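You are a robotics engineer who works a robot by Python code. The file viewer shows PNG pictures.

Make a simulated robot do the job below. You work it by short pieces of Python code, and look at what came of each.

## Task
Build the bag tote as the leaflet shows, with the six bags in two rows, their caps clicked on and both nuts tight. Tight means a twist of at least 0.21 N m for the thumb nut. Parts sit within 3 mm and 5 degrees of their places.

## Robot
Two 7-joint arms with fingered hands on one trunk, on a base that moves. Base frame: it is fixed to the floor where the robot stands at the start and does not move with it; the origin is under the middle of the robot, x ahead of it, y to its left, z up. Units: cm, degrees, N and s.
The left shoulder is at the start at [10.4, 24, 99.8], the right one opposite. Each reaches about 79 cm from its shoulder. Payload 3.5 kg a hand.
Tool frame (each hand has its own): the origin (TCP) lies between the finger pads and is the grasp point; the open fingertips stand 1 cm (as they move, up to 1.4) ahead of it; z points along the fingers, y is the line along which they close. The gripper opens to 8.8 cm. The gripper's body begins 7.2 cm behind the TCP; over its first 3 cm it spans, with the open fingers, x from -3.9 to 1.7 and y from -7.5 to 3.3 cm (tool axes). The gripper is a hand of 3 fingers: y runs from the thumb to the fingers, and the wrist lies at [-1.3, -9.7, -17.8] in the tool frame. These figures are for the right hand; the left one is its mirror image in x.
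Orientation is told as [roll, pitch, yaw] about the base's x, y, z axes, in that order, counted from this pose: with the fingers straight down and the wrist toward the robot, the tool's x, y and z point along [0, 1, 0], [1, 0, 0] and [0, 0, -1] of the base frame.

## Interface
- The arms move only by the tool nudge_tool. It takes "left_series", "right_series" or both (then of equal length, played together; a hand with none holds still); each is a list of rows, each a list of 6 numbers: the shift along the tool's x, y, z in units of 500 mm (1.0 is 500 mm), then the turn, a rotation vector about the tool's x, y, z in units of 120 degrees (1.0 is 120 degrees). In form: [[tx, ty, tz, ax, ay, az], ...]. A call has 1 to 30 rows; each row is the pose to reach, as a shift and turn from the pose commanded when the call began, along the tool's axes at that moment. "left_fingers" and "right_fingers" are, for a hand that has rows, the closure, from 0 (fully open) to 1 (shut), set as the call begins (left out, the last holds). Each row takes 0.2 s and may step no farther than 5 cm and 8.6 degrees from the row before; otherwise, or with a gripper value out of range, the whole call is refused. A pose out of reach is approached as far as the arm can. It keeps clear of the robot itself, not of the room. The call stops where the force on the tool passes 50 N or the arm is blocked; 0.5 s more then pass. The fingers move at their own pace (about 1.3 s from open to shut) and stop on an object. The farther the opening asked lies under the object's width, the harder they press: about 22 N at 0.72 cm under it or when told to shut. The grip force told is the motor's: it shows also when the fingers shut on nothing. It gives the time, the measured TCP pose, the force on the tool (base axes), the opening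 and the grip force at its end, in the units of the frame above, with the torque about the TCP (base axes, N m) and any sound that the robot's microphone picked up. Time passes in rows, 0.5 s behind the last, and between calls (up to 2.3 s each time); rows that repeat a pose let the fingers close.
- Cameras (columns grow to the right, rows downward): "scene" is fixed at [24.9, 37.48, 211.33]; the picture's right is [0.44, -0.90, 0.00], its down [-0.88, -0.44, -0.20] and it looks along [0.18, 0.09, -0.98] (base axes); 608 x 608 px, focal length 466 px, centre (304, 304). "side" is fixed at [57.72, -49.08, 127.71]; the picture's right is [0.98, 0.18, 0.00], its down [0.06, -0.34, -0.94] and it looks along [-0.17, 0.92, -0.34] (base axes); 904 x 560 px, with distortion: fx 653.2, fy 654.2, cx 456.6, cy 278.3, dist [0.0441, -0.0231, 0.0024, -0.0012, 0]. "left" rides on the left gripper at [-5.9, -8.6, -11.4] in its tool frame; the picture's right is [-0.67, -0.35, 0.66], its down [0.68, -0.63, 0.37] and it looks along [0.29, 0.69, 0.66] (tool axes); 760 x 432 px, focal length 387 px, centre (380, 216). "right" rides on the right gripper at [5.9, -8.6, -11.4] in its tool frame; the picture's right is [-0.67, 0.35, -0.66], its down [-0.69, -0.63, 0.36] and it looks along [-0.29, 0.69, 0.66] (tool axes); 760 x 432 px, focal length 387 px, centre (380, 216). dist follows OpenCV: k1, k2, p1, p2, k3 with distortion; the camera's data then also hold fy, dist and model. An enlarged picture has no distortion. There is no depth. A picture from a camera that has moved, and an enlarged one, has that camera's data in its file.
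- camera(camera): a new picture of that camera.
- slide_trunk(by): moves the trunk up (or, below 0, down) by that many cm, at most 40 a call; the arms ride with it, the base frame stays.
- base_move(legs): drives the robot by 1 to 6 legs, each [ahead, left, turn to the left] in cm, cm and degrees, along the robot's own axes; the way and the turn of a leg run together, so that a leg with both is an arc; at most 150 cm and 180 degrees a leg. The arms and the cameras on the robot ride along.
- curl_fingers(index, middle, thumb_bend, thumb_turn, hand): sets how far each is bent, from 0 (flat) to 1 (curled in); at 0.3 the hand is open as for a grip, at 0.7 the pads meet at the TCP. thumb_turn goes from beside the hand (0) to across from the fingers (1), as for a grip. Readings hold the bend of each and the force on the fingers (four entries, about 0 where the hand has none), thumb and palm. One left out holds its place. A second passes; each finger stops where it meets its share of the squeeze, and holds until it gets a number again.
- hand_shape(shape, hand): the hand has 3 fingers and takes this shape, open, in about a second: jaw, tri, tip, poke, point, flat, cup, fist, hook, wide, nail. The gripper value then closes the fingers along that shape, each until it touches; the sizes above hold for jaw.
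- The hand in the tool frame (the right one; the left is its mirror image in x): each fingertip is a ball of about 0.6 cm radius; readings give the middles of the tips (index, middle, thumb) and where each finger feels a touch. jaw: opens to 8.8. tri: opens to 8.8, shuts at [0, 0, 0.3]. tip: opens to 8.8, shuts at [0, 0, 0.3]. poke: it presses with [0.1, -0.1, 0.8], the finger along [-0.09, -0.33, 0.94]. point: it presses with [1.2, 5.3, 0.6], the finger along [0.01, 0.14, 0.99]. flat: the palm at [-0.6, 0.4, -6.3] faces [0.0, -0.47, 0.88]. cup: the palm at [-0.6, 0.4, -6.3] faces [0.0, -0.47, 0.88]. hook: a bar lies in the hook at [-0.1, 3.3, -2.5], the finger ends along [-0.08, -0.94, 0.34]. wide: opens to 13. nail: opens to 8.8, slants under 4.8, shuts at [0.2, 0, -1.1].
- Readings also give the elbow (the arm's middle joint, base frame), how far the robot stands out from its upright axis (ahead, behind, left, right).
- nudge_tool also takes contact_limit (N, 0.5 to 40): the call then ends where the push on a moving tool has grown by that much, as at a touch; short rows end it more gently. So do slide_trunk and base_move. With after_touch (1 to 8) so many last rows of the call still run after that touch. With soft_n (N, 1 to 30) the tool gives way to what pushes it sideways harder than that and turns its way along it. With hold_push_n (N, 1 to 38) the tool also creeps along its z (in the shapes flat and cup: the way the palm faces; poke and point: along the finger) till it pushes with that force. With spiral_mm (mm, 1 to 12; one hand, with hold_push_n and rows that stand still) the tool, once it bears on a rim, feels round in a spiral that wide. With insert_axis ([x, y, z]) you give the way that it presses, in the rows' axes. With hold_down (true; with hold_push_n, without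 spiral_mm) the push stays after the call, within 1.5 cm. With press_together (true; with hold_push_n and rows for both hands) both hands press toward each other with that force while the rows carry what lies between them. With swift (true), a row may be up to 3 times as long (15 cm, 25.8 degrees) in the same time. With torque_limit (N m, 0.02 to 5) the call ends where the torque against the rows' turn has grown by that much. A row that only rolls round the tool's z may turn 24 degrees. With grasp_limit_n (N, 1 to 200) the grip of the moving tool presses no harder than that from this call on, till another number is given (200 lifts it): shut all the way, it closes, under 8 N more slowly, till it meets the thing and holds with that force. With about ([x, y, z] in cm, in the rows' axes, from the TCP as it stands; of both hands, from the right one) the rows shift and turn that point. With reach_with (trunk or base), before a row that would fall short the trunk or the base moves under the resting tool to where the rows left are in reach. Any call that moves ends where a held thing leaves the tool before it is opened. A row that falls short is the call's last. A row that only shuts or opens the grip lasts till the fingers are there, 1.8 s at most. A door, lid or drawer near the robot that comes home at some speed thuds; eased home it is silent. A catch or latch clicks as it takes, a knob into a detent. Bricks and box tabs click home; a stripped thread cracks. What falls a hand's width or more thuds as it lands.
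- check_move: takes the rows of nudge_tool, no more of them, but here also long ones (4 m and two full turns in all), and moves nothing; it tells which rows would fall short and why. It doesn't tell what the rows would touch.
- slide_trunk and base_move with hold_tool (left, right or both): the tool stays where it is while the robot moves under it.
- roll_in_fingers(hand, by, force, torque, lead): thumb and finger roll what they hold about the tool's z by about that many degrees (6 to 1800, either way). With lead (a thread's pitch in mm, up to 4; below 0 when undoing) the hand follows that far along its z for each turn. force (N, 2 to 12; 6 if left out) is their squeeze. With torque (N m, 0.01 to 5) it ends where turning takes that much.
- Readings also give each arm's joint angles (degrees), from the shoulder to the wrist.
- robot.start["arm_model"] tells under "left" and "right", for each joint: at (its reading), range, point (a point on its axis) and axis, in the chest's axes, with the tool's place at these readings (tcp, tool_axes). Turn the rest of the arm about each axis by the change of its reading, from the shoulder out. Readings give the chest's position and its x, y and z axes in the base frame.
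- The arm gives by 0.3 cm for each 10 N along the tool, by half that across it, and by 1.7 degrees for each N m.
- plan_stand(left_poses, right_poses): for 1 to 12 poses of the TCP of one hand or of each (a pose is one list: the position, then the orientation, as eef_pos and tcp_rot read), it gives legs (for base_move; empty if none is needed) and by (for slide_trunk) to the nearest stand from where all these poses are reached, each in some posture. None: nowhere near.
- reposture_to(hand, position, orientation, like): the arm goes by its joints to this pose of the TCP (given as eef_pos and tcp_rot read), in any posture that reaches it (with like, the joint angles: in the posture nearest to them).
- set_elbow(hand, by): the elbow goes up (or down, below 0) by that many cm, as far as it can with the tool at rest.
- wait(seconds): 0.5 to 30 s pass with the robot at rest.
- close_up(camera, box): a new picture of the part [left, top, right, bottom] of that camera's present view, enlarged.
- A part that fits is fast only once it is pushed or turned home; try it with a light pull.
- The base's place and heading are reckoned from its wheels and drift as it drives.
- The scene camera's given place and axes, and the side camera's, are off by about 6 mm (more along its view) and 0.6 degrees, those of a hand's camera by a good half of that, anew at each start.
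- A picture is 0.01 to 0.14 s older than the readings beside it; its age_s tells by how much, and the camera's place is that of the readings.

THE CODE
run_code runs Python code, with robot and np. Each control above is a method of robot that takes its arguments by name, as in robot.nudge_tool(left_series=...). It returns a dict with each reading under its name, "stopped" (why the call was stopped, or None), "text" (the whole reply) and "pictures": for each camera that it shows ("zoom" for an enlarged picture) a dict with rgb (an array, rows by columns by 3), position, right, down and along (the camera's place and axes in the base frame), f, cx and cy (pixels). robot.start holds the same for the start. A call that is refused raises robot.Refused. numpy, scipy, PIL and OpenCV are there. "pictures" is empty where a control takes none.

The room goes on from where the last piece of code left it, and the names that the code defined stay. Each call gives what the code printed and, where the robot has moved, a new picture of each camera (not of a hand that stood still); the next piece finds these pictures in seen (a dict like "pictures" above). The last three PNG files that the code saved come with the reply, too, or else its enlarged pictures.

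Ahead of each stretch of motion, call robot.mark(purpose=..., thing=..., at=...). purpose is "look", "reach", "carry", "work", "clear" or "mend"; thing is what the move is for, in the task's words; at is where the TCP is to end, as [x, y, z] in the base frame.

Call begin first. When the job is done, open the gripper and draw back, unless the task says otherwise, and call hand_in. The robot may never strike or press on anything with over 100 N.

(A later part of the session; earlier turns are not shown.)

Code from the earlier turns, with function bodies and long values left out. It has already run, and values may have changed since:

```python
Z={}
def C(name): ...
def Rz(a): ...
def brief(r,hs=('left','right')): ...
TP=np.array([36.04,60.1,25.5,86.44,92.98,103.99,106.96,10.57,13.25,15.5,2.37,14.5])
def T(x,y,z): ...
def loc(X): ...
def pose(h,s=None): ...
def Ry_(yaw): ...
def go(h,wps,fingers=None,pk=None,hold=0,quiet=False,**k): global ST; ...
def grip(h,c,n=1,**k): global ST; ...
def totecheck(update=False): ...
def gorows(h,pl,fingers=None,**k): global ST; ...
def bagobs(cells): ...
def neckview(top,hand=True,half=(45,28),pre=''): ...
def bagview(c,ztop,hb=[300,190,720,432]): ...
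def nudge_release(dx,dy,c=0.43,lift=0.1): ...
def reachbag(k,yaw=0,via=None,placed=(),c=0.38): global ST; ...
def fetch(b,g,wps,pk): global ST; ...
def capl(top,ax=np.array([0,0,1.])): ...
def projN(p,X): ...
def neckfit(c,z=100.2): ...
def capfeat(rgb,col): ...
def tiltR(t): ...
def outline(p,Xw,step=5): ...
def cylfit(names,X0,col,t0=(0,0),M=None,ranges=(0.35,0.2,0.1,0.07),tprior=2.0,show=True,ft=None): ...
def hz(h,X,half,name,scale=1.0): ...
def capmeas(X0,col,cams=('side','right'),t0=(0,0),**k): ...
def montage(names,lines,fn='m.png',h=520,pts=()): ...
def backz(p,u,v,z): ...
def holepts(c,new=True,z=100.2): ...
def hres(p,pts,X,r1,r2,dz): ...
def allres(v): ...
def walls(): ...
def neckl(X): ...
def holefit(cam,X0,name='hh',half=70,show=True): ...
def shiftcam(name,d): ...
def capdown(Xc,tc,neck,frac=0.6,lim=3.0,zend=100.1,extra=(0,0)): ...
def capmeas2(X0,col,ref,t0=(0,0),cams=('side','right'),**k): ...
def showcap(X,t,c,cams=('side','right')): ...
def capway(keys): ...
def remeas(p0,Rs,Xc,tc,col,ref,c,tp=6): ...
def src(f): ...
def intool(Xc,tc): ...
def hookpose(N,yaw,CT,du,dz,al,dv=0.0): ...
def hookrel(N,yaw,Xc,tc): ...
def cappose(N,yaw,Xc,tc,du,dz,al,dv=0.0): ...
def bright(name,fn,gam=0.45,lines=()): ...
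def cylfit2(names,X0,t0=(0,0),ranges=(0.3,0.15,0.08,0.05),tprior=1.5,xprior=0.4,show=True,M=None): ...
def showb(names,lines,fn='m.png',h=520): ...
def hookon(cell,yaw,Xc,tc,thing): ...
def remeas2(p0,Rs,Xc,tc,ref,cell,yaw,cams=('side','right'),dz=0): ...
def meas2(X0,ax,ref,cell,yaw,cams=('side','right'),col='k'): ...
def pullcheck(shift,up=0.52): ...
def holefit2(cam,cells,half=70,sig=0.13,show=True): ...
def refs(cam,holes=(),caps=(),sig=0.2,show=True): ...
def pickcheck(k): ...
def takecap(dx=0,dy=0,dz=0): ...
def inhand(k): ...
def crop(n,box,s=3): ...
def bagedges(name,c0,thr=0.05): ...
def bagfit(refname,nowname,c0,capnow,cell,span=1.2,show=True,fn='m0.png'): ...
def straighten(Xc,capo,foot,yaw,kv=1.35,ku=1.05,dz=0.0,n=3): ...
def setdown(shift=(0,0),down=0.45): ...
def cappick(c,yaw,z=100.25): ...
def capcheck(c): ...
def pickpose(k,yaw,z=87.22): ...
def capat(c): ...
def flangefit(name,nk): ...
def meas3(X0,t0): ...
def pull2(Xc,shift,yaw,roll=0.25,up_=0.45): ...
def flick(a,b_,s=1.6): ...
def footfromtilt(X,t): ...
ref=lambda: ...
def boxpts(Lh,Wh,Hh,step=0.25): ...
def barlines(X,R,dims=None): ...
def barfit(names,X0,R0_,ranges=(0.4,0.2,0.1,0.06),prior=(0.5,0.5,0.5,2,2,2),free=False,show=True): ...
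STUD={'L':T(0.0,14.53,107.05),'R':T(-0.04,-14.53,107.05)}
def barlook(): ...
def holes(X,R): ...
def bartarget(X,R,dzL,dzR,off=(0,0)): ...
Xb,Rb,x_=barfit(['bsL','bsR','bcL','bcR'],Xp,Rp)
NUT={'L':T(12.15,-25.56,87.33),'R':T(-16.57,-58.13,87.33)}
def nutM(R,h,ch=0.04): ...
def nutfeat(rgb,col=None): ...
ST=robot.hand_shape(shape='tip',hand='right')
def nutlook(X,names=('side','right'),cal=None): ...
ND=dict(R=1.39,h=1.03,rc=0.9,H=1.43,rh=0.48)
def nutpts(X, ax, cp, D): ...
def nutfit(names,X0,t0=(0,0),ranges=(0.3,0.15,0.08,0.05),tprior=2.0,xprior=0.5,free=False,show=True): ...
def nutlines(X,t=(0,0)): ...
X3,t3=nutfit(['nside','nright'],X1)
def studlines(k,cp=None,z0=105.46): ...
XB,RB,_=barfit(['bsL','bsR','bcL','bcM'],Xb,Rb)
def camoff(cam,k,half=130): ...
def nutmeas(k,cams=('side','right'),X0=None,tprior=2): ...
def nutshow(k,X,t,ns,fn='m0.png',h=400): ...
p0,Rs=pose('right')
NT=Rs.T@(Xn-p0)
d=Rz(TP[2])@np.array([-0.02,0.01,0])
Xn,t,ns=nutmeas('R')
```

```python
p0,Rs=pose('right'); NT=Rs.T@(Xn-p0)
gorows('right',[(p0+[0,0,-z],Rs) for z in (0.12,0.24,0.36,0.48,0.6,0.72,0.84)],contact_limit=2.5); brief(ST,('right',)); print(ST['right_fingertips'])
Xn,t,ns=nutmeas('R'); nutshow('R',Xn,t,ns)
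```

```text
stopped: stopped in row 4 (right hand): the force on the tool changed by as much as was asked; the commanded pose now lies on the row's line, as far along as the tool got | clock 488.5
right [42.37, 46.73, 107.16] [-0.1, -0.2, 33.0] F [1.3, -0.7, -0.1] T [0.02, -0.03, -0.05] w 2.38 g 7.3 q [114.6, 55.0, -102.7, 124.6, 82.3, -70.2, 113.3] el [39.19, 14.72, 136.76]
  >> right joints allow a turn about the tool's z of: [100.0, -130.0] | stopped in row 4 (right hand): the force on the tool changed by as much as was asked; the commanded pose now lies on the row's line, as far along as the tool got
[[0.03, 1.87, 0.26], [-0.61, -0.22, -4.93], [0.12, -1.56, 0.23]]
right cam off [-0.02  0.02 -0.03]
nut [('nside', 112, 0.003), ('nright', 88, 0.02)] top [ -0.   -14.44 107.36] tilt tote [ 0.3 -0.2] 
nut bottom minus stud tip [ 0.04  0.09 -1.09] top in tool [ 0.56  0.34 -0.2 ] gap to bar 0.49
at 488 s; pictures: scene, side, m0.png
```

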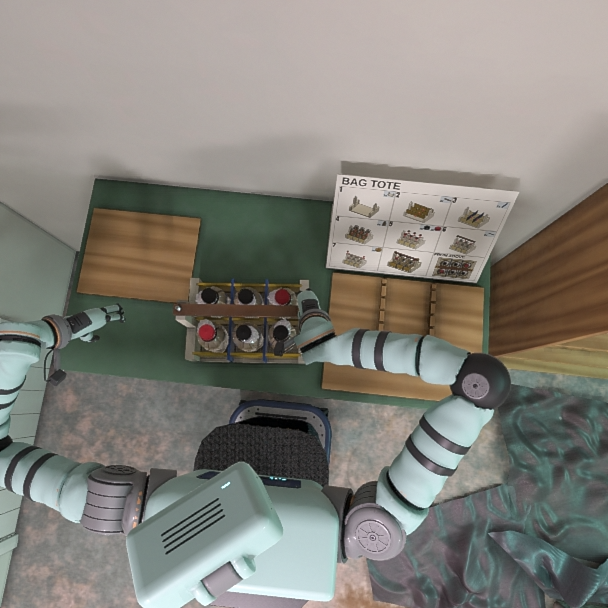

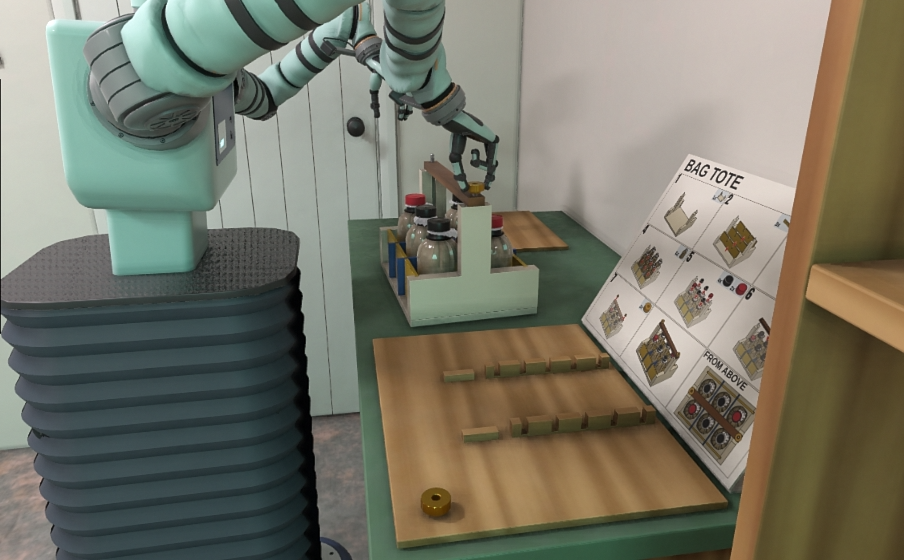

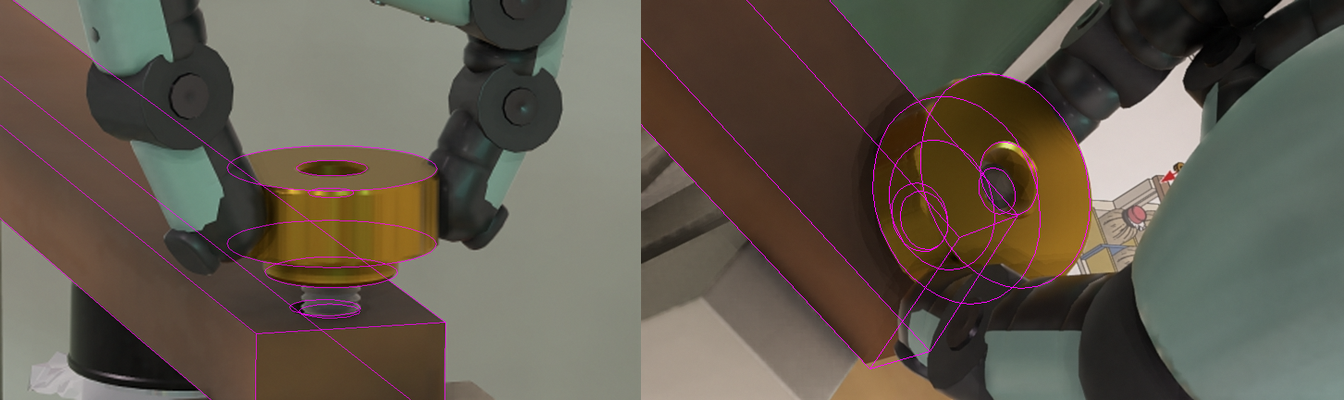

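```python
robot.mark(purpose='work',thing='thumb nut',at=[float(v) for v in np.r_[STUD['R'][:2],106.8].round(1)])
p0,Rs=pose('right')
tgt=np.r_[STUD['R'][:2],Xn[2]-0.1]+Rz(TP[2])@[0.02,0.04,0]
print((Rs.T@(tgt-p0)).round(2))
d=(tgt-p0)*0.85
gorows('right',[(p0,Rs),(p0+d*0.3,Rs),(p0+d*0.7,Rs),(p0+d,Rs)],fingers=0.6); brief(ST,('right',)); print(ST['right_fingertips'])
Xn,t,ns=nutmeas('R',X0=Xn); nutshow('R',Xn,t,ns)
```

```text
[ 0.51  0.32 -0.1 ]
stopped: None | clock 490.4
right [42.28, 47.47, 107.37] [-0.1, -0.2, 33.0] F [0.5, -0.3, 0.7] T [0.01, -0.02, 0.03] w 3.53 g 0.1 q [114.8, 53.9, -102.5, 123.7, 82.9, -70.3, 113.4] el [39.07, 15.02, 137.1]
  >> right joints allow a turn about the tool's z of: [90.0, -130.0]
[[-0.03, 2.49, 0.28], [-0.75, -0.4, -3.96], [0.02, -2.43, 0.18]]
right cam off [ 0.01 -0.09  0.03]
nut [('nside', 136, 0.005), ('nright', 94, 0.018)] top [  0.02 -14.36 107.34] tilt tote [ 0.4 -0.3] 
nut bottom minus stud tip [ 0.07  0.18 -1.11] top in tool [-0.03  0.05  0.03] gap to bar 0.47
at 490 s; pictures: scene, right, side, m0.png
```

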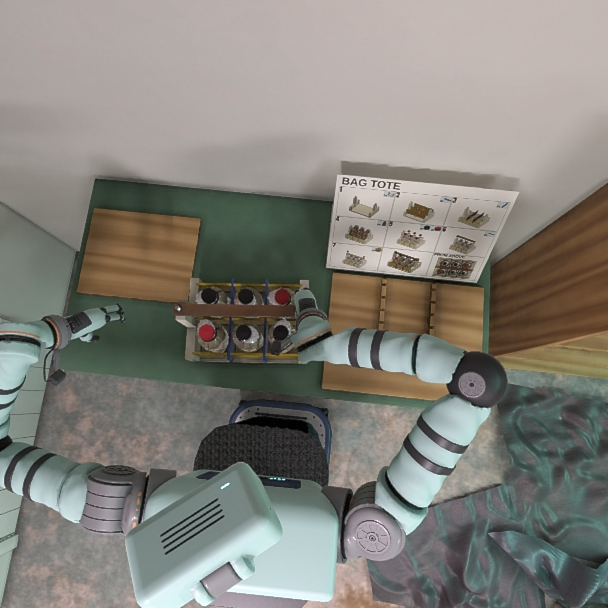

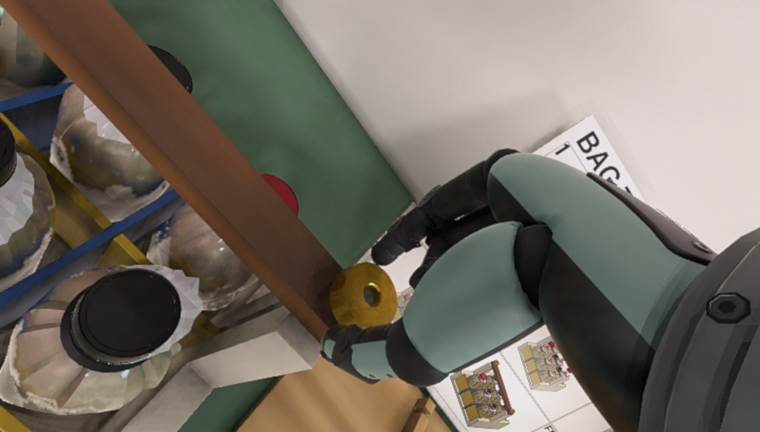

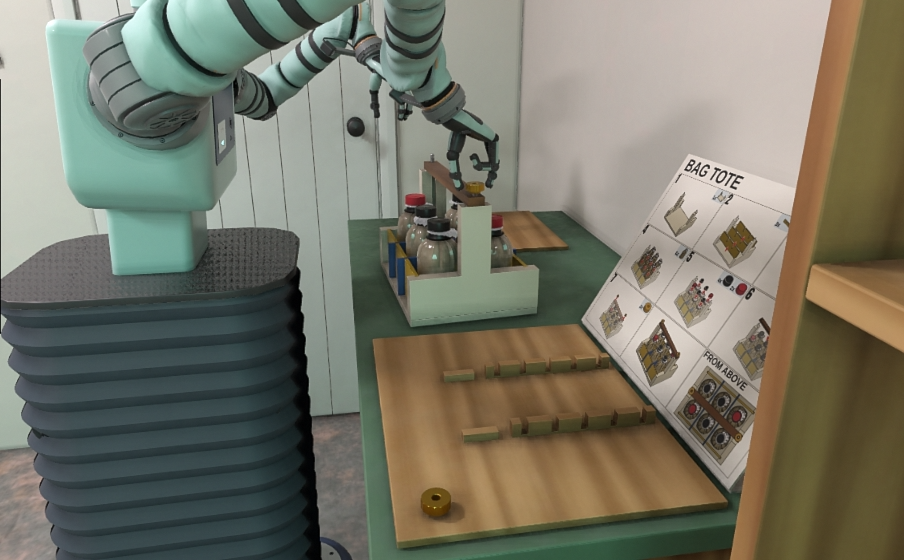

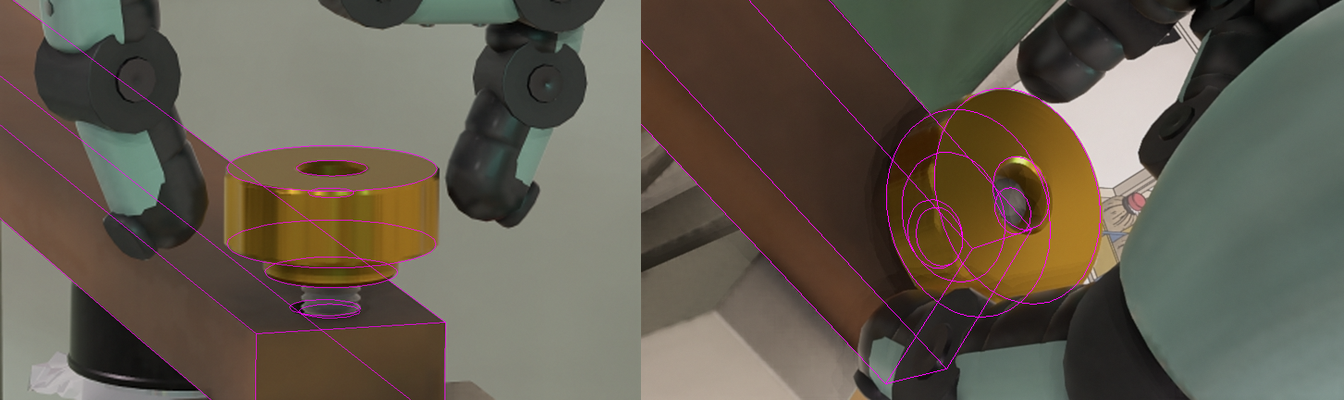

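```python
ST=robot.roll_in_fingers(hand='right',by=360,lead=1.25,torque=0.3); brief(ST,('right',)); print(ST['right_fingertips'])
Xn,t,ns=nutmeas('R',X0=Xn-[0,0,.1]); nutshow('R',Xn,t,ns)
```

```text
stopped: None | clock 513.9
right [42.37, 47.4, 107.15] [-0.1, -0.2, 33.0] F [-0.4, 0.2, 0.4] T [0.02, -0.01, 0.0] w 2.96 g 0.0 q [114.6, 54.0, -102.5, 123.7, 82.6, -70.2, 113.3] el [39.17, 14.9, 136.86]
  >> fingers rolled: 358.0 | strokes: 10
[[0.63, 2.0, 0.27], [-0.66, -0.2, -4.19], [-0.81, -2.13, 0.36]]
right cam off [-0.01  0.02  0.04]
nut [('nside', 104, 0.006), ('nright', 101, 0.021)] top [ -0.02 -14.52 107.21] tilt tote [ 0.1 -0.3] 
nut bottom minus stud tip [ 0.03  0.01 -1.24] top in tool [-0.08 -0.05 -0.06] gap to bar 0.34
at 514 s; pictures: scene, right, side, m0.png
```

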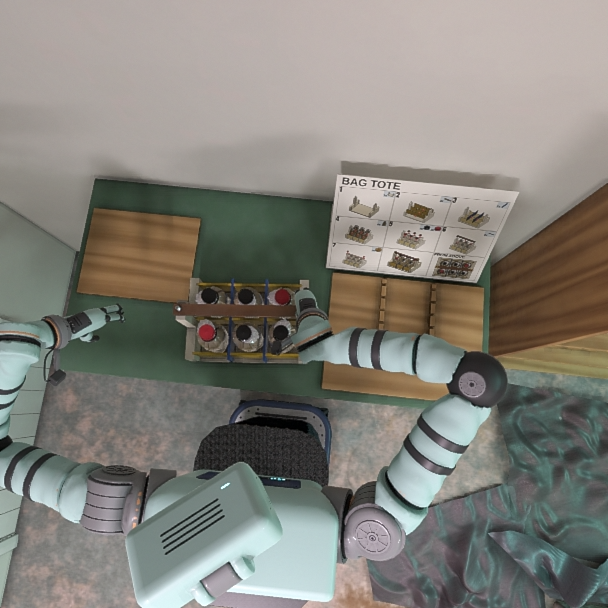

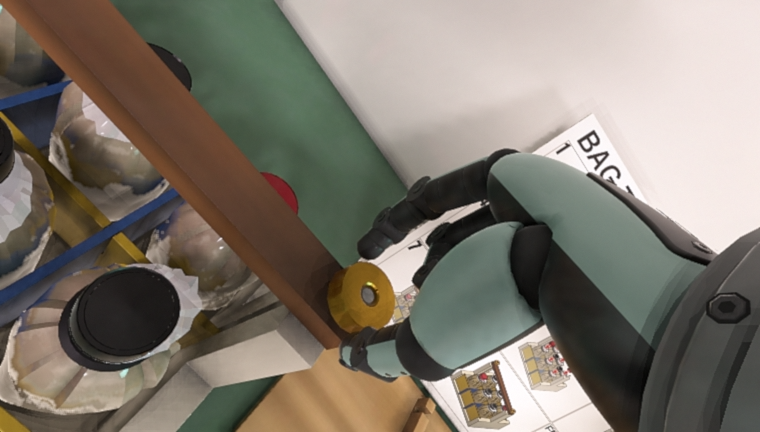

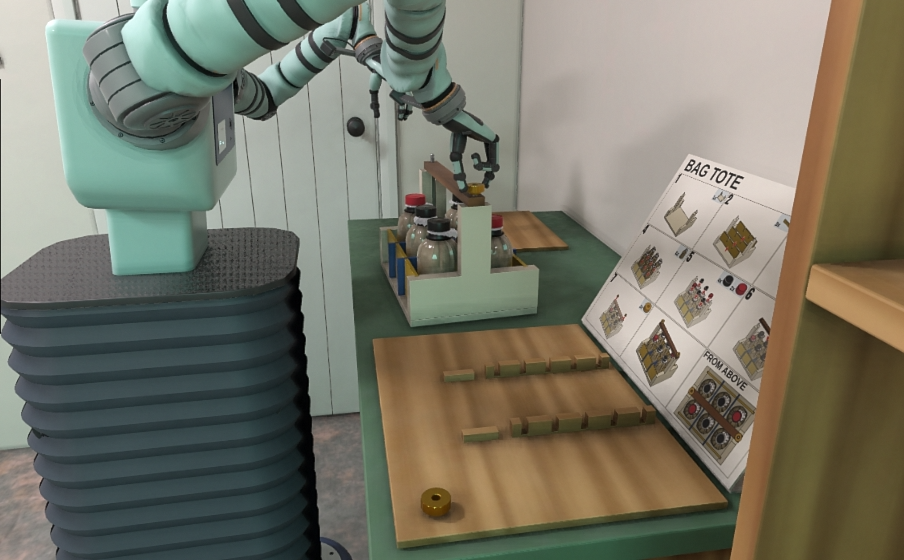

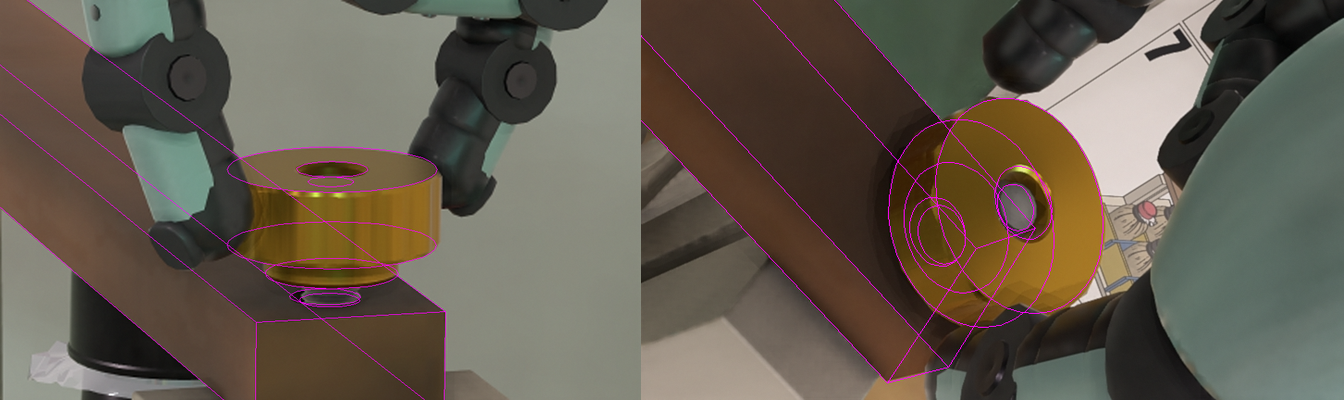

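```python
ST=robot.roll_in_fingers(hand='right',by=1300,lead=1.25,torque=0.3); brief(ST,('right',)); print(ST['right_fingertips'])
Xn,t,ns=nutmeas('R',X0=Xn-[0,0,.3]); nutshow('R',Xn,t,ns)
```

```text
stopped: None | clock 589.7
right [42.77, 46.27, 106.76] [0.4, 0.1, 13.5] F [-0.1, -1.0, 0.5] T [0.0, -0.02, -0.04] w 3.43 g 0.1 q [112.9, 50.5, -99.6, 122.7, 91.7, -87.7, 136.1] el [39.88, 16.87, 135.85]
  >> fingers rolled: 1008.0 | strokes: 26
[[0.02, 2.22, 0.41], [-0.71, -0.35, -3.99], [0.14, -2.44, 0.24]]
right cam off [-0.08 -0.03 -0.01]
nut [('nside', 122, 0.015), ('nright', 105, 0.026)] top [ -0.09 -14.42 106.88] tilt tote [-0.2  0.5] 
nut bottom minus stud tip [-0.07  0.11 -1.57] top in tool [ 1.18 -0.24 -0.12] gap to bar 0.01
at 590 s; pictures: scene, right, side, m0.png
```

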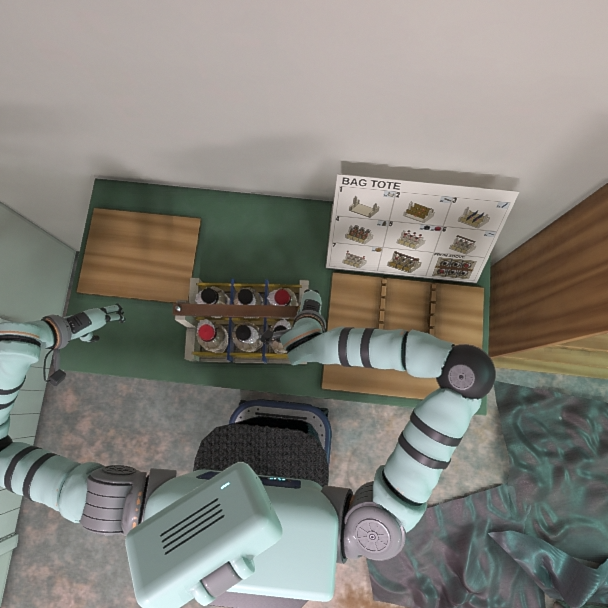

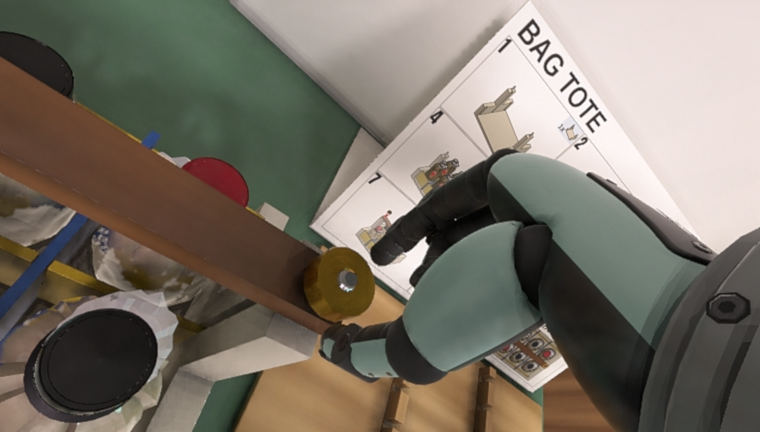

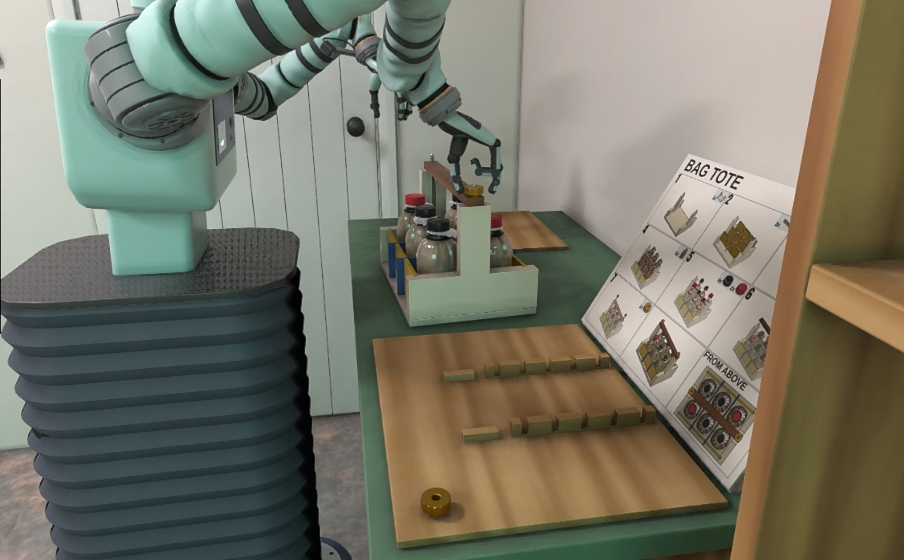

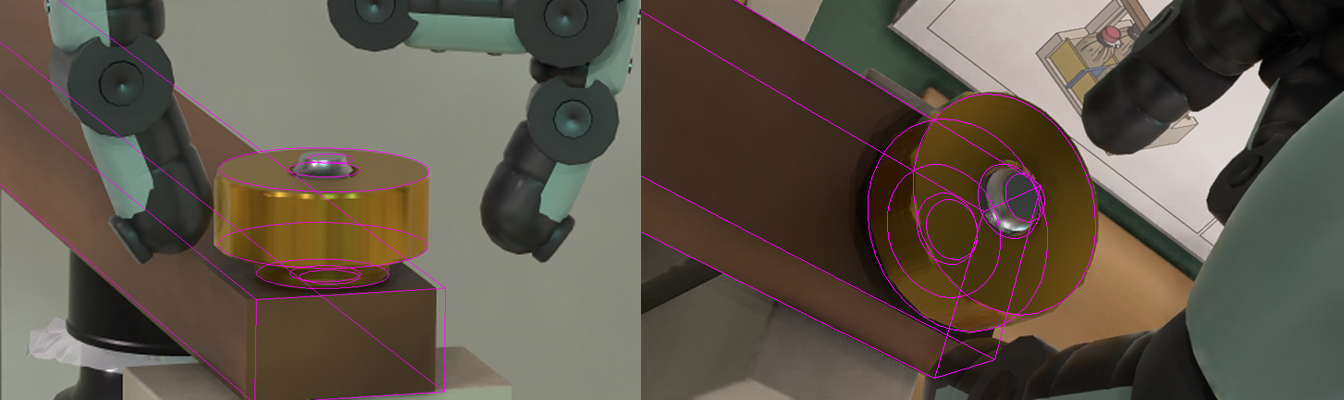

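```python
print(ST['text']); print({k:v for k,v in ST.items() if k not in('text','pictures') and not k.startswith('left')})
print(TP); totecheck()
```

```text
clock: 589.7
left_eef_pos: [18.86, 82.11, 113.13]
left_tcp_rot: [0.0, 0.0, -22.0]
left_ft_force: [-0.2, 0.4, 0.3]
left_mean force: [-0.05, 0.2, -0.16]
left_ft_torque: [0.04, -0.04, 0.01]
left_width: 5.1
left_gripper_force: 0.1
left_shape: jaw
left_bend: [0.47, 0.47, 0.47, 1.0]
left_finger forces: [0.0, 0.0, 0.1, 0.0, 0.1, 0.0]
left_fingertips: [[-0.49, 3.15, 0.41], [0.9, 3.12, 0.28], [0.0, -3.27, 0.3]]
left_joint angles: [8.9, 74.5, 26.0, 124.3, 132.0, -105.2, 26.0]
left_elbow: [-13.38, 89.22, 114.96]
right_eef_pos: [42.77, 46.27, 106.76]
right_tcp_rot: [0.4, 0.1, 13.5]
right_ft_force: [-0.1, -1.0, 0.5]
right_mean force: [0.33, -1.7, -0.15]
right_ft_torque: [0.0, -0.02, -0.04]
right_width: 3.43
right_gripper_force: 0.1
right_shape: tip
right_bend: [0.54, 0.93, 0.54, 1.0]
right_finger forces: [0.0, 0.0, 0.0, 0.0, 0.1, 0.0]
right_fingertips: [[0.02, 2.22, 0.41], [-0.71, -0.35, -3.99], [0.14, -2.44, 0.24]]
right_joint angles: [112.9, 50.5, -99.6, 122.7, 91.7, -87.7, 136.1]
right_elbow: [39.88, 16.87, 135.85]
trunk travel left (down, up): [-29.4, 16.1]
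robot x, y, heading: [-1.01, 36.82, 21.5]
stands out: [48.8, 24.6, 60.6, 40.5]
chest position: [-2.01, 36.87, 121.78]
chest axes: [[0.9278, 0.3659, -0.0723], [-0.367, 0.9302, -0.0012], [0.0668, 0.0276, 0.9974]]
fingers rolled: 1008.0
strokes: 26
{'stopped': None, 'clock': 589.7, 'right_eef_pos': [42.77, 46.27, 106.76], 'right_tcp_rot': [0.4, 0.1, 13.5], 'right_ft_force': [-0.1, -1.0, 0.5], 'right_mean force': [0.33, -1.7, -0.15], 'right_ft_torque': [0.0, -0.02, -0.04], 'right_width': 3.43, 'right_gripper_force': 0.1, 'right_shape': 'tip', 'right_bend': [0.54, 0.93, 0.54, 1.0], 'right_finger forces': [0.0, 0.0, 0.0, 0.0, 0.1, 0.0], 'right_fingertips': [[0.02, 2.22, 0.41], [-0.71, -0.35, -3.99], [0.14, -2.44, 0.24]], 'right_joint angles': [112.9, 50.5, -99.6, 122.7, 91.7, -87.7, 136.1], 'right_elbow': [39.88, 16.87, 135.85], 'trunk travel left (down, up)': [-29.4, 16.1], 'robot x, y, heading': [-1.01, 36.82, 21.5], 'stands out': [48.8, 24.6, 60.6, 40.5], 'chest position': [-2.01, 36.87, 121.78], 'chest axes': [[0.9278, 0.3659, -0.0723], [-0.367, 0.9302, -0.0012], [0.0668, 0.0276, 0.9974]], 'fingers rolled': 1008.0, 'strokes': 26}
[ 36.    60.35  26.11  86.54  93.06 104.06 106.99  10.58  13.24  15.5    2.37  14.52]
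tote [35.91 60.43 25.86] 70 med 0.019 shift in tote axes [-0.05  0.1 ] -0.247
at 590 s; pictures: 2019_zoom.png, 2020_zoom.png
```

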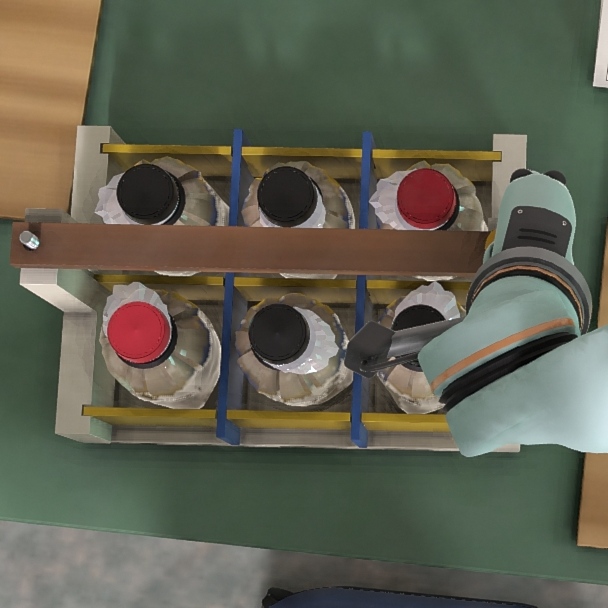

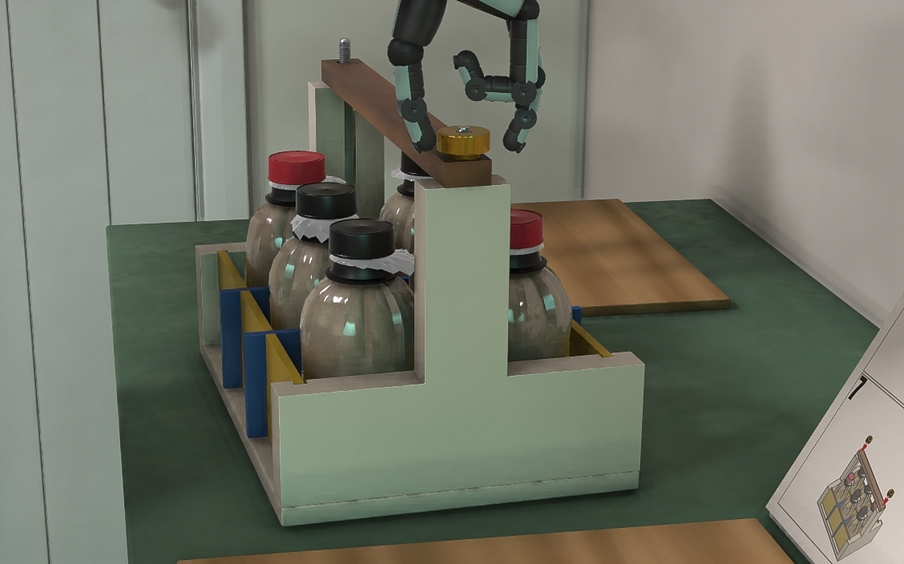

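```python
SL={k:loc(STUD[k]) for k in 'LR'}; TPold=TP.copy(); NUTRw=NUT['R'].copy()
totecheck(update=True)
for k in 'LR': STUD[k]=T(*SL[k])
print({k:STUD[k].round(2) for k in 'LR'})
hz('side',STUD['L'],42,'bsL'); hz('side',STUD['R']-[0,0,2],42,'bsR'); hz('scene',STUD['L'],26,'bcL'); hz('scene',T(0,0,105),30,'bcM')
XB,RB,_=barfit(['bsL','bsR','bcL','bcM'],XB,RB)
Xn,t,ns=nutmeas('R',X0=Xn); nutshow('R',Xn,t,ns)
hz('side',STUD['L'],12,'stL'); hz('scene',STUD['L'],8,'scL'); hz('left',STUD['L']-[0,0,.7],50,'slL'); shiftcam('slL',camoff('left','L',80))
montage(['stL','scL'],studlines('L',C('stL')['position'])+barlines(XB,RB),fn='m1.png',h=400)
montage(['slL'],studlines('L',C('slL')['position'])+barlines(XB,RB),fn='m2.png',h=400)
```

```text
tote [35.91 60.42 25.87] 70 med 0.018 shift in tote axes [-0.05  0.1 ] -0.239
{'L': array([ 29.57,  73.5 , 107.05]), 'R': array([ 42.21,  47.33, 107.05])}
bar [('bsL', 154, 0.005), ('bsR', 210, 0.004), ('bcL', 127, 0.007), ('bcM', 104, 0.005)] mid [ -0.07   0.07 104.77] rot [-0.04  0.19  0.02] 
right cam off [ 0.   -0.07  0.01]
nut [('nside', 121, 0.011), ('nright', 107, 0.015)] top [ -0.01 -14.51 106.87] tilt tote [ 0.  -0.4] 
nut bottom minus stud tip [ 0.03  0.02 -1.58] top in tool [ 1.19 -0.27 -0.1 ] gap to bar -0.0
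left cam off [ 0.03 -0.02 -0.02]
at 590 s; pictures: m0.png, m1.png, m2.png
```

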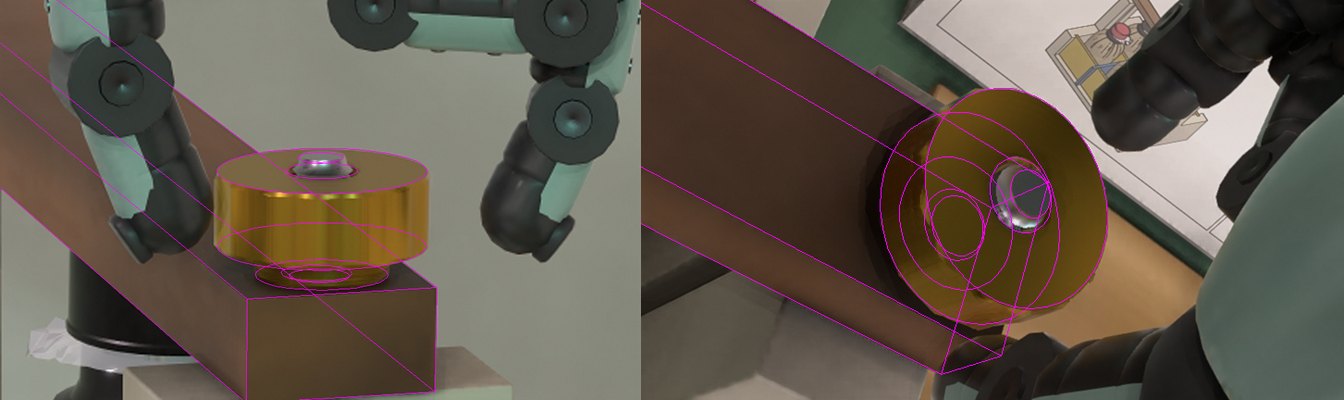

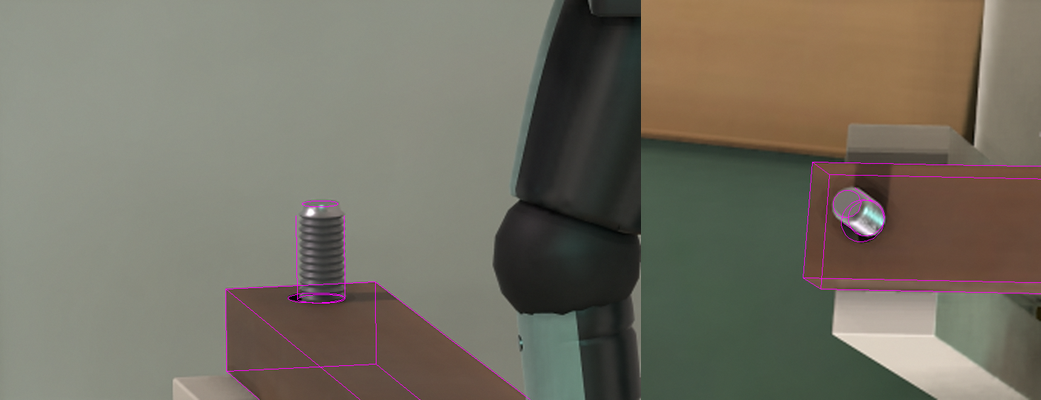

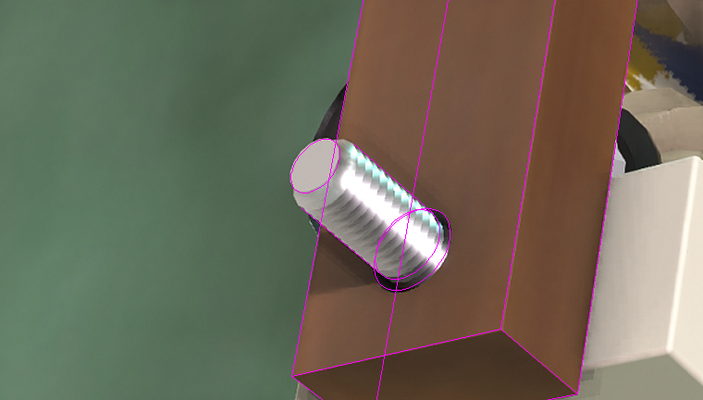

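```python
p0,Rs=pose('right'); NRt=Xn.copy(); NRt[:2]=(Xn[:2]+STUD['R'][:2])/2
Rg=Ry_(28); NJ=np.array([-0.22,0,-0.08])
pg=NRt-Rg@NJ
robot.mark(purpose='mend',thing='thumb nut',at=[float(v) for v in pg.round(1)])
wps=[(p0+[0,0,1.5],Rs),(pg+[0,0,2.4],Rg)]
go('right',wps,pk=dict(blend=[0.7],vmax=1.2,vend=0.4,vstart=0.4,acc=0.6))
ST=robot.hand_shape(shape='jaw',hand='right'); brief(ST,('right',)); print(ST['right_fingertips'])
p0,Rs=pose('right'); print('nut top in tool',(Rs.T@(NRt-p0)).round(2))
go('right',[(pg+[0,0,0.1],Rg)],fingers=0.57,pk=dict(n=5,vmax=0.6,vstart=0.3,vend=0.25),contact_limit=4); print(ST['right_fingertips'])
Xn,t,ns=nutmeas('R',X0=NRt); nutshow('R',Xn,t,ns)
```

```text
stopped: None | clock 591.1
right [42.21, 47.64, 109.47] [-0.1, -0.2, 27.8] F [-0.4, 0.3, 0.4] T [0.0, 0.04, 0.05] w 3.43 g 0.0 q [111.7, 53.9, -94.1, 122.9, 90.2, -81.6, 117.6] el [39.5, 15.06, 135.93]
  >> right joints allow a turn about the tool's z of: [90.0, -130.0]
stopped: None | clock 592.0
right [42.07, 47.5, 109.33] [-0.1, -0.2, 27.8] F [-0.5, 1.0, -0.3] T [0.02, -0.02, -0.02] w 8.04 g 0.0 q [111.7, 53.9, -94.2, 123.0, 90.1, -81.6, 117.8] el [39.5, 15.06, 135.93]
[[0.43, 4.87, 0.17], [-0.9, 4.33, 0.45], [-0.01, -4.85, 0.16]]
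nut top in tool [-0.2   0.05  2.46]
stopped: None | clock 593.8
right [42.12, 47.58, 106.84] [-0.1, 0.4, 27.8] F [-0.2, 0.0, 0.4] T [-0.01, 0.01, -0.02] w 3.57 g 0.1 q [108.7, 52.5, -95.4, 123.0, 86.2, -81.0, 119.4] el [40.56, 15.5, 134.49]
  >> right joints allow a turn about the tool's z of: [90.0, -140.0]
[[0.51, 2.23, 0.31], [-0.87, 2.36, 0.25], [-0.04, -2.18, 0.24]]
right cam off [-0.02 -0.06  0.01]
nut [('nside', 120, 0.008), ('nright', 86, 0.015)] top [ -0.01 -14.53 106.87] tilt tote [ 0.  -0.4] 
nut bottom minus stud tip [ 0.04  0.   -1.58] top in tool [-0.26  0.   -0.03] gap to bar 0.0
at 594 s; pictures: scene, right, side, m0.png
```

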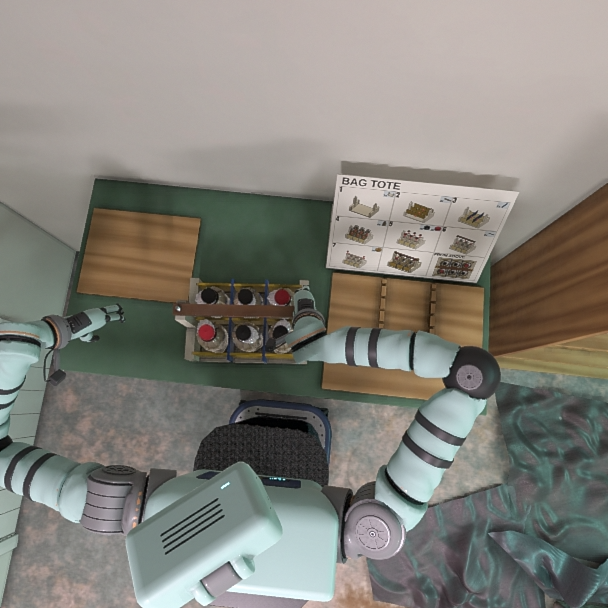

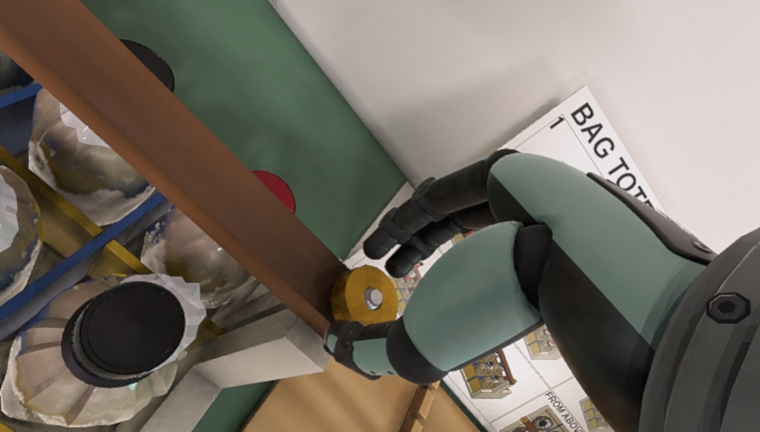

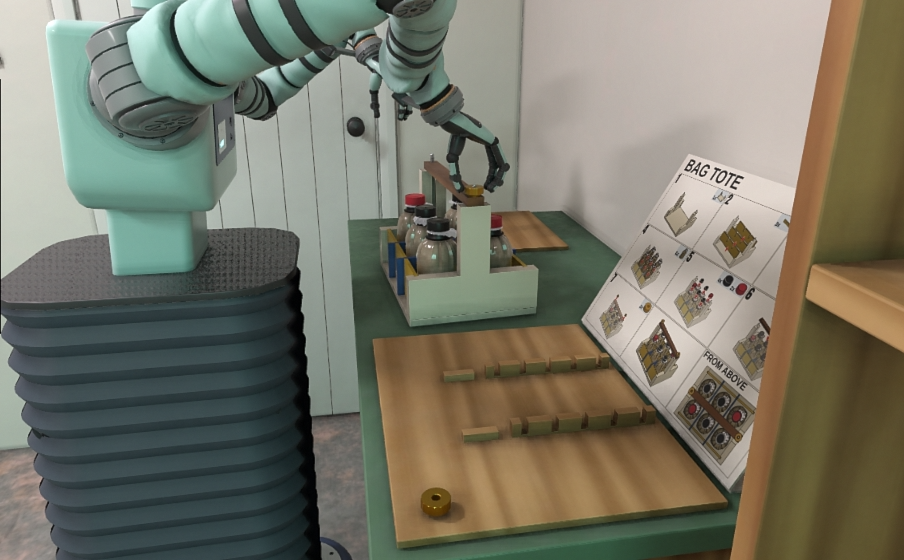

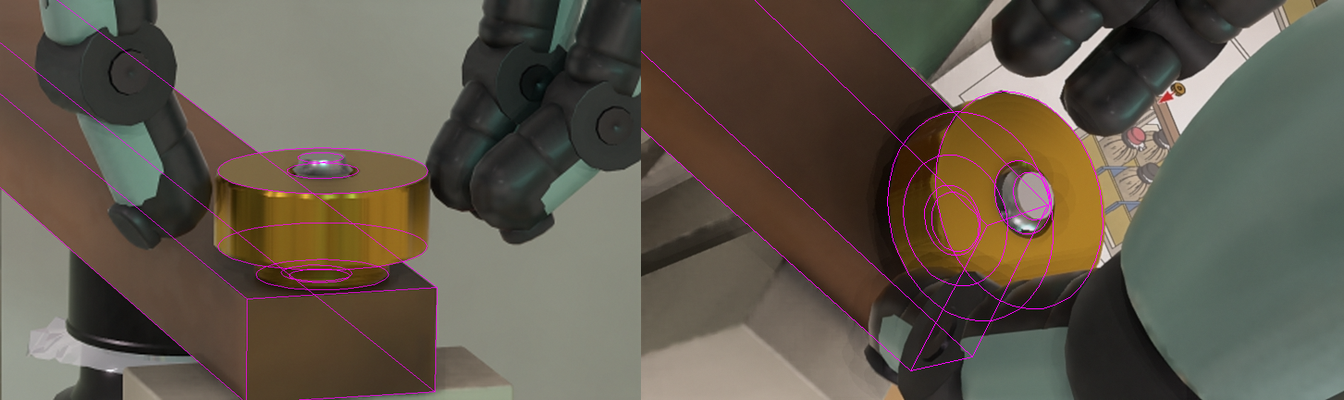

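```python
robot.mark(purpose='work',thing='thumb nut',at=[float(v) for v in pg.round(1)])
p0,Rs=pose('right')
gorows('right',[(p0+[0,0,-0.13],Rs),(p0+[0,0,-0.27],Rs)],contact_limit=4)
grip('right',0.69,grasp_limit_n=30)
grip('right',1.0,grasp_limit_n=30)
Xn,t,ns=nutmeas('R',X0=NRt); nutshow('R',Xn,t,ns)
```

```text
stopped: None | clock 595.6
right [42.09, 47.59, 106.58] [-0.1, 0.4, 27.8] F [-1.8, 0.3, -1.0] T [-0.02, 0.01, 0.0] w 2.8 g 0.1 q [108.4, 52.4, -95.5, 123.0, 85.7, -81.0, 119.7] el [40.17, 15.46, 134.52]
  >> right joints allow a turn about the tool's z of: [90.0, -140.0]
tips [[0.5, 1.76, 0.37], [-0.97, 1.92, 0.22], [0.03, -1.92, 0.28]] ff [0.0, 0.1, 0.1, 0.1, 0.6, 0.1]
stopped: None | clock 596.5
right [42.14, 47.62, 106.58] [-0.2, 0.4, 27.8] F [0.7, 1.1, 0.0] T [0.02, 0.03, -0.01] w 2.3 g 11.0 q [108.4, 52.4, -95.5, 123.0, 85.7, -81.0, 119.7] el [40.17, 15.46, 134.52]
  >> right joints allow a turn about the tool's z of: [90.0, -140.0]
tips [[0.44, 1.5, 0.28], [-1.0, 1.75, 0.29], [0.03, -1.92, 0.28]] ff [1.5, 1.2, 0.0, 0.1, 2.2, 0.0]
right cam off [ 0.05  0.02 -0.03]
nut [('nside', 109, 0.01), ('nright', 72, 0.018)] top [  0.01 -14.47 106.85] tilt tote [-0.1 -0.4] 
nut bottom minus stud tip [ 0.06  0.06 -1.6 ] top in tool [-0.23 -0.01 -0.27] gap to bar -0.02
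at 597 s; pictures: scene, right, side, m0.png
```

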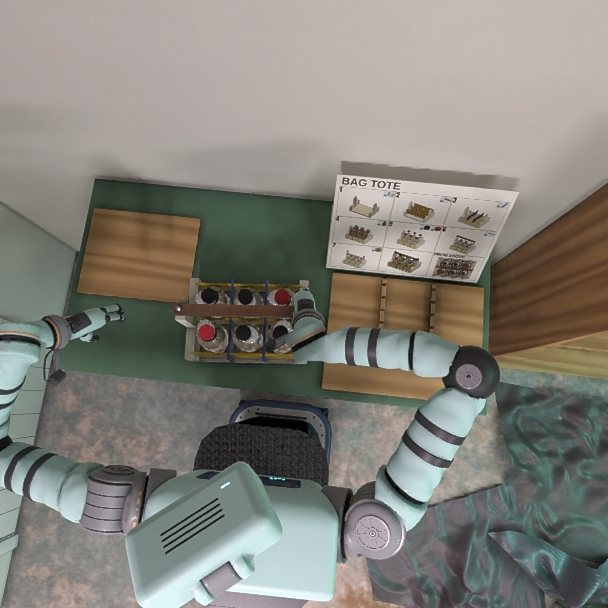

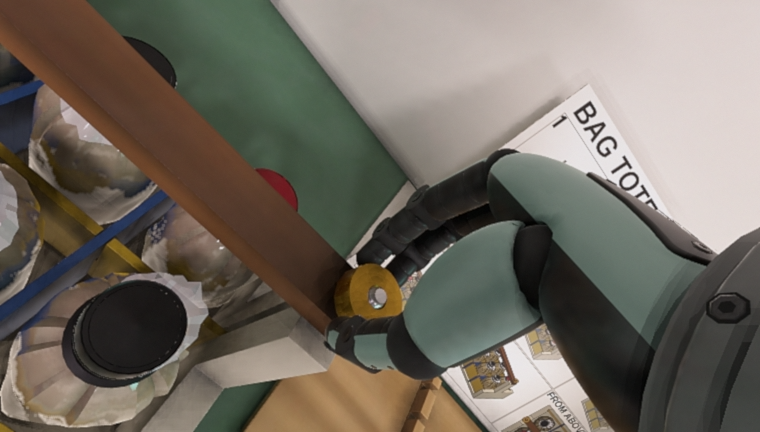

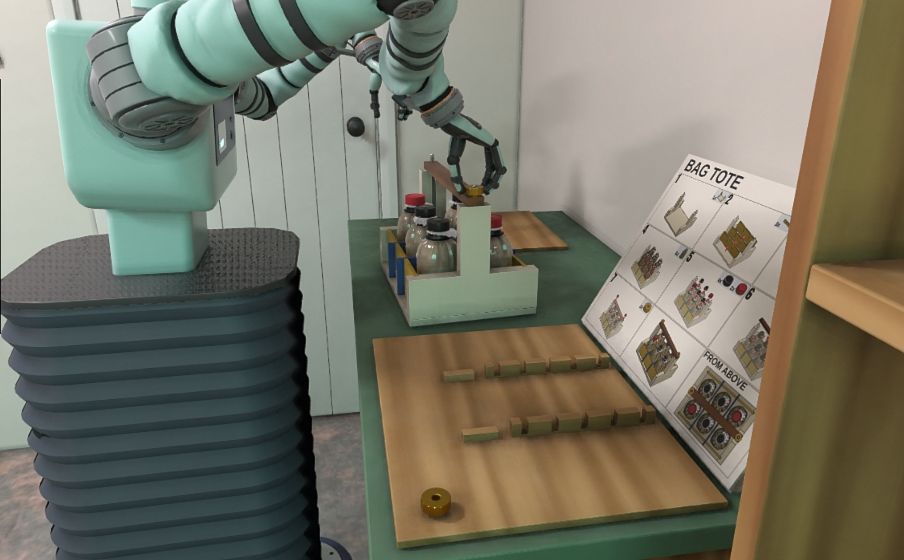

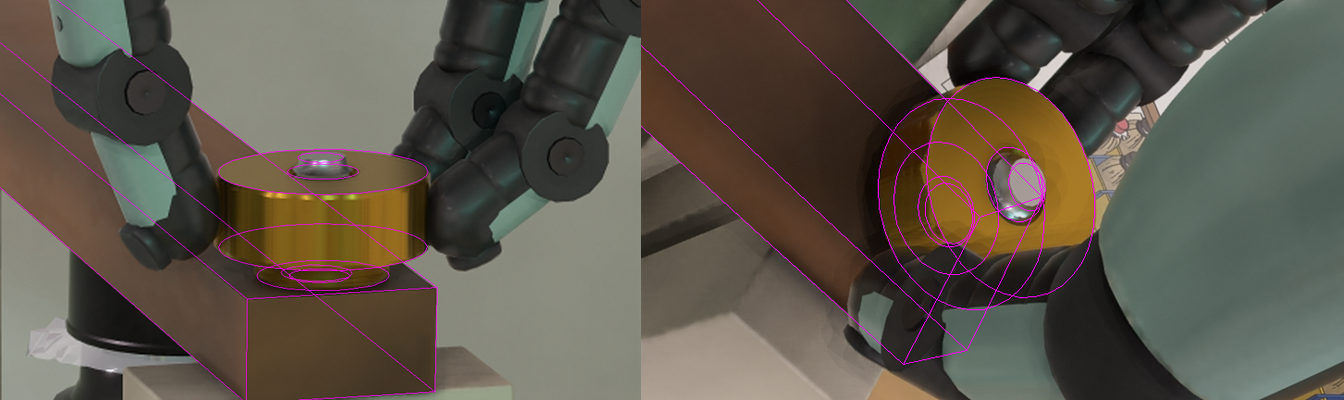

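```python
def twist(axis,deg,step=1.2,lim=0.3,pre=1):
    p0,Rs=pose('right'); c=np.r_[axis[:2],p0[2]]; n=int(round(deg/step))
    pl=[(p0,Rs)]*pre+[(c+Rz(-a)@(p0-c),Rz(-a)@Rs) for a in np.arange(1,n+1)*step]
    gorows('right',pl,torque_limit=lim); brief(ST,('right',)); print(ST['right_fingertips'],ST['right_finger forces'])
p0,Rs=pose('right'); ax=p0+Rs@np.array([-0.23,0,0])
Z['nbefore']=Z['nside']
twist(ax,24)
Xn,t,ns=nutmeas('R',X0=NRt); nutshow('R',Xn,t,ns)
```

```text
stopped: None | clock 603.6
right [42.52, 47.86, 106.64] [0.3, 0.1, 4.2] F [10.5, 7.4, 0.7] T [0.01, 0.03, 0.04] w 1.02 g 22.1 q [115.8, 44.4, -101.5, 118.8, 98.0, -92.4, 147.2] el [39.03, 20.04, 137.17]
  >> right joints allow a turn about the tool's z of: [60.0, -160.0]
[[0.62, 0.4, 0.09], [-0.97, 0.98, 0.16], [0.84, 0.3, -0.4]] [0.0, 4.7, 0.0, 0.1, 0.1, 0.0]
right cam off [-0.08 -0.2   0.07]
nut [('nside', 102, 0.014), ('nright', 55, 0.015)] top [ -0.46 -14.54 106.84] tilt tote [-0.1  0.6] 
nut bottom minus stud tip [-0.43 -0.01 -1.61] top in tool [-0.66 -0.73 -0.2 ] gap to bar -0.03
at 604 s; pictures: scene, right, side, m0.png
```

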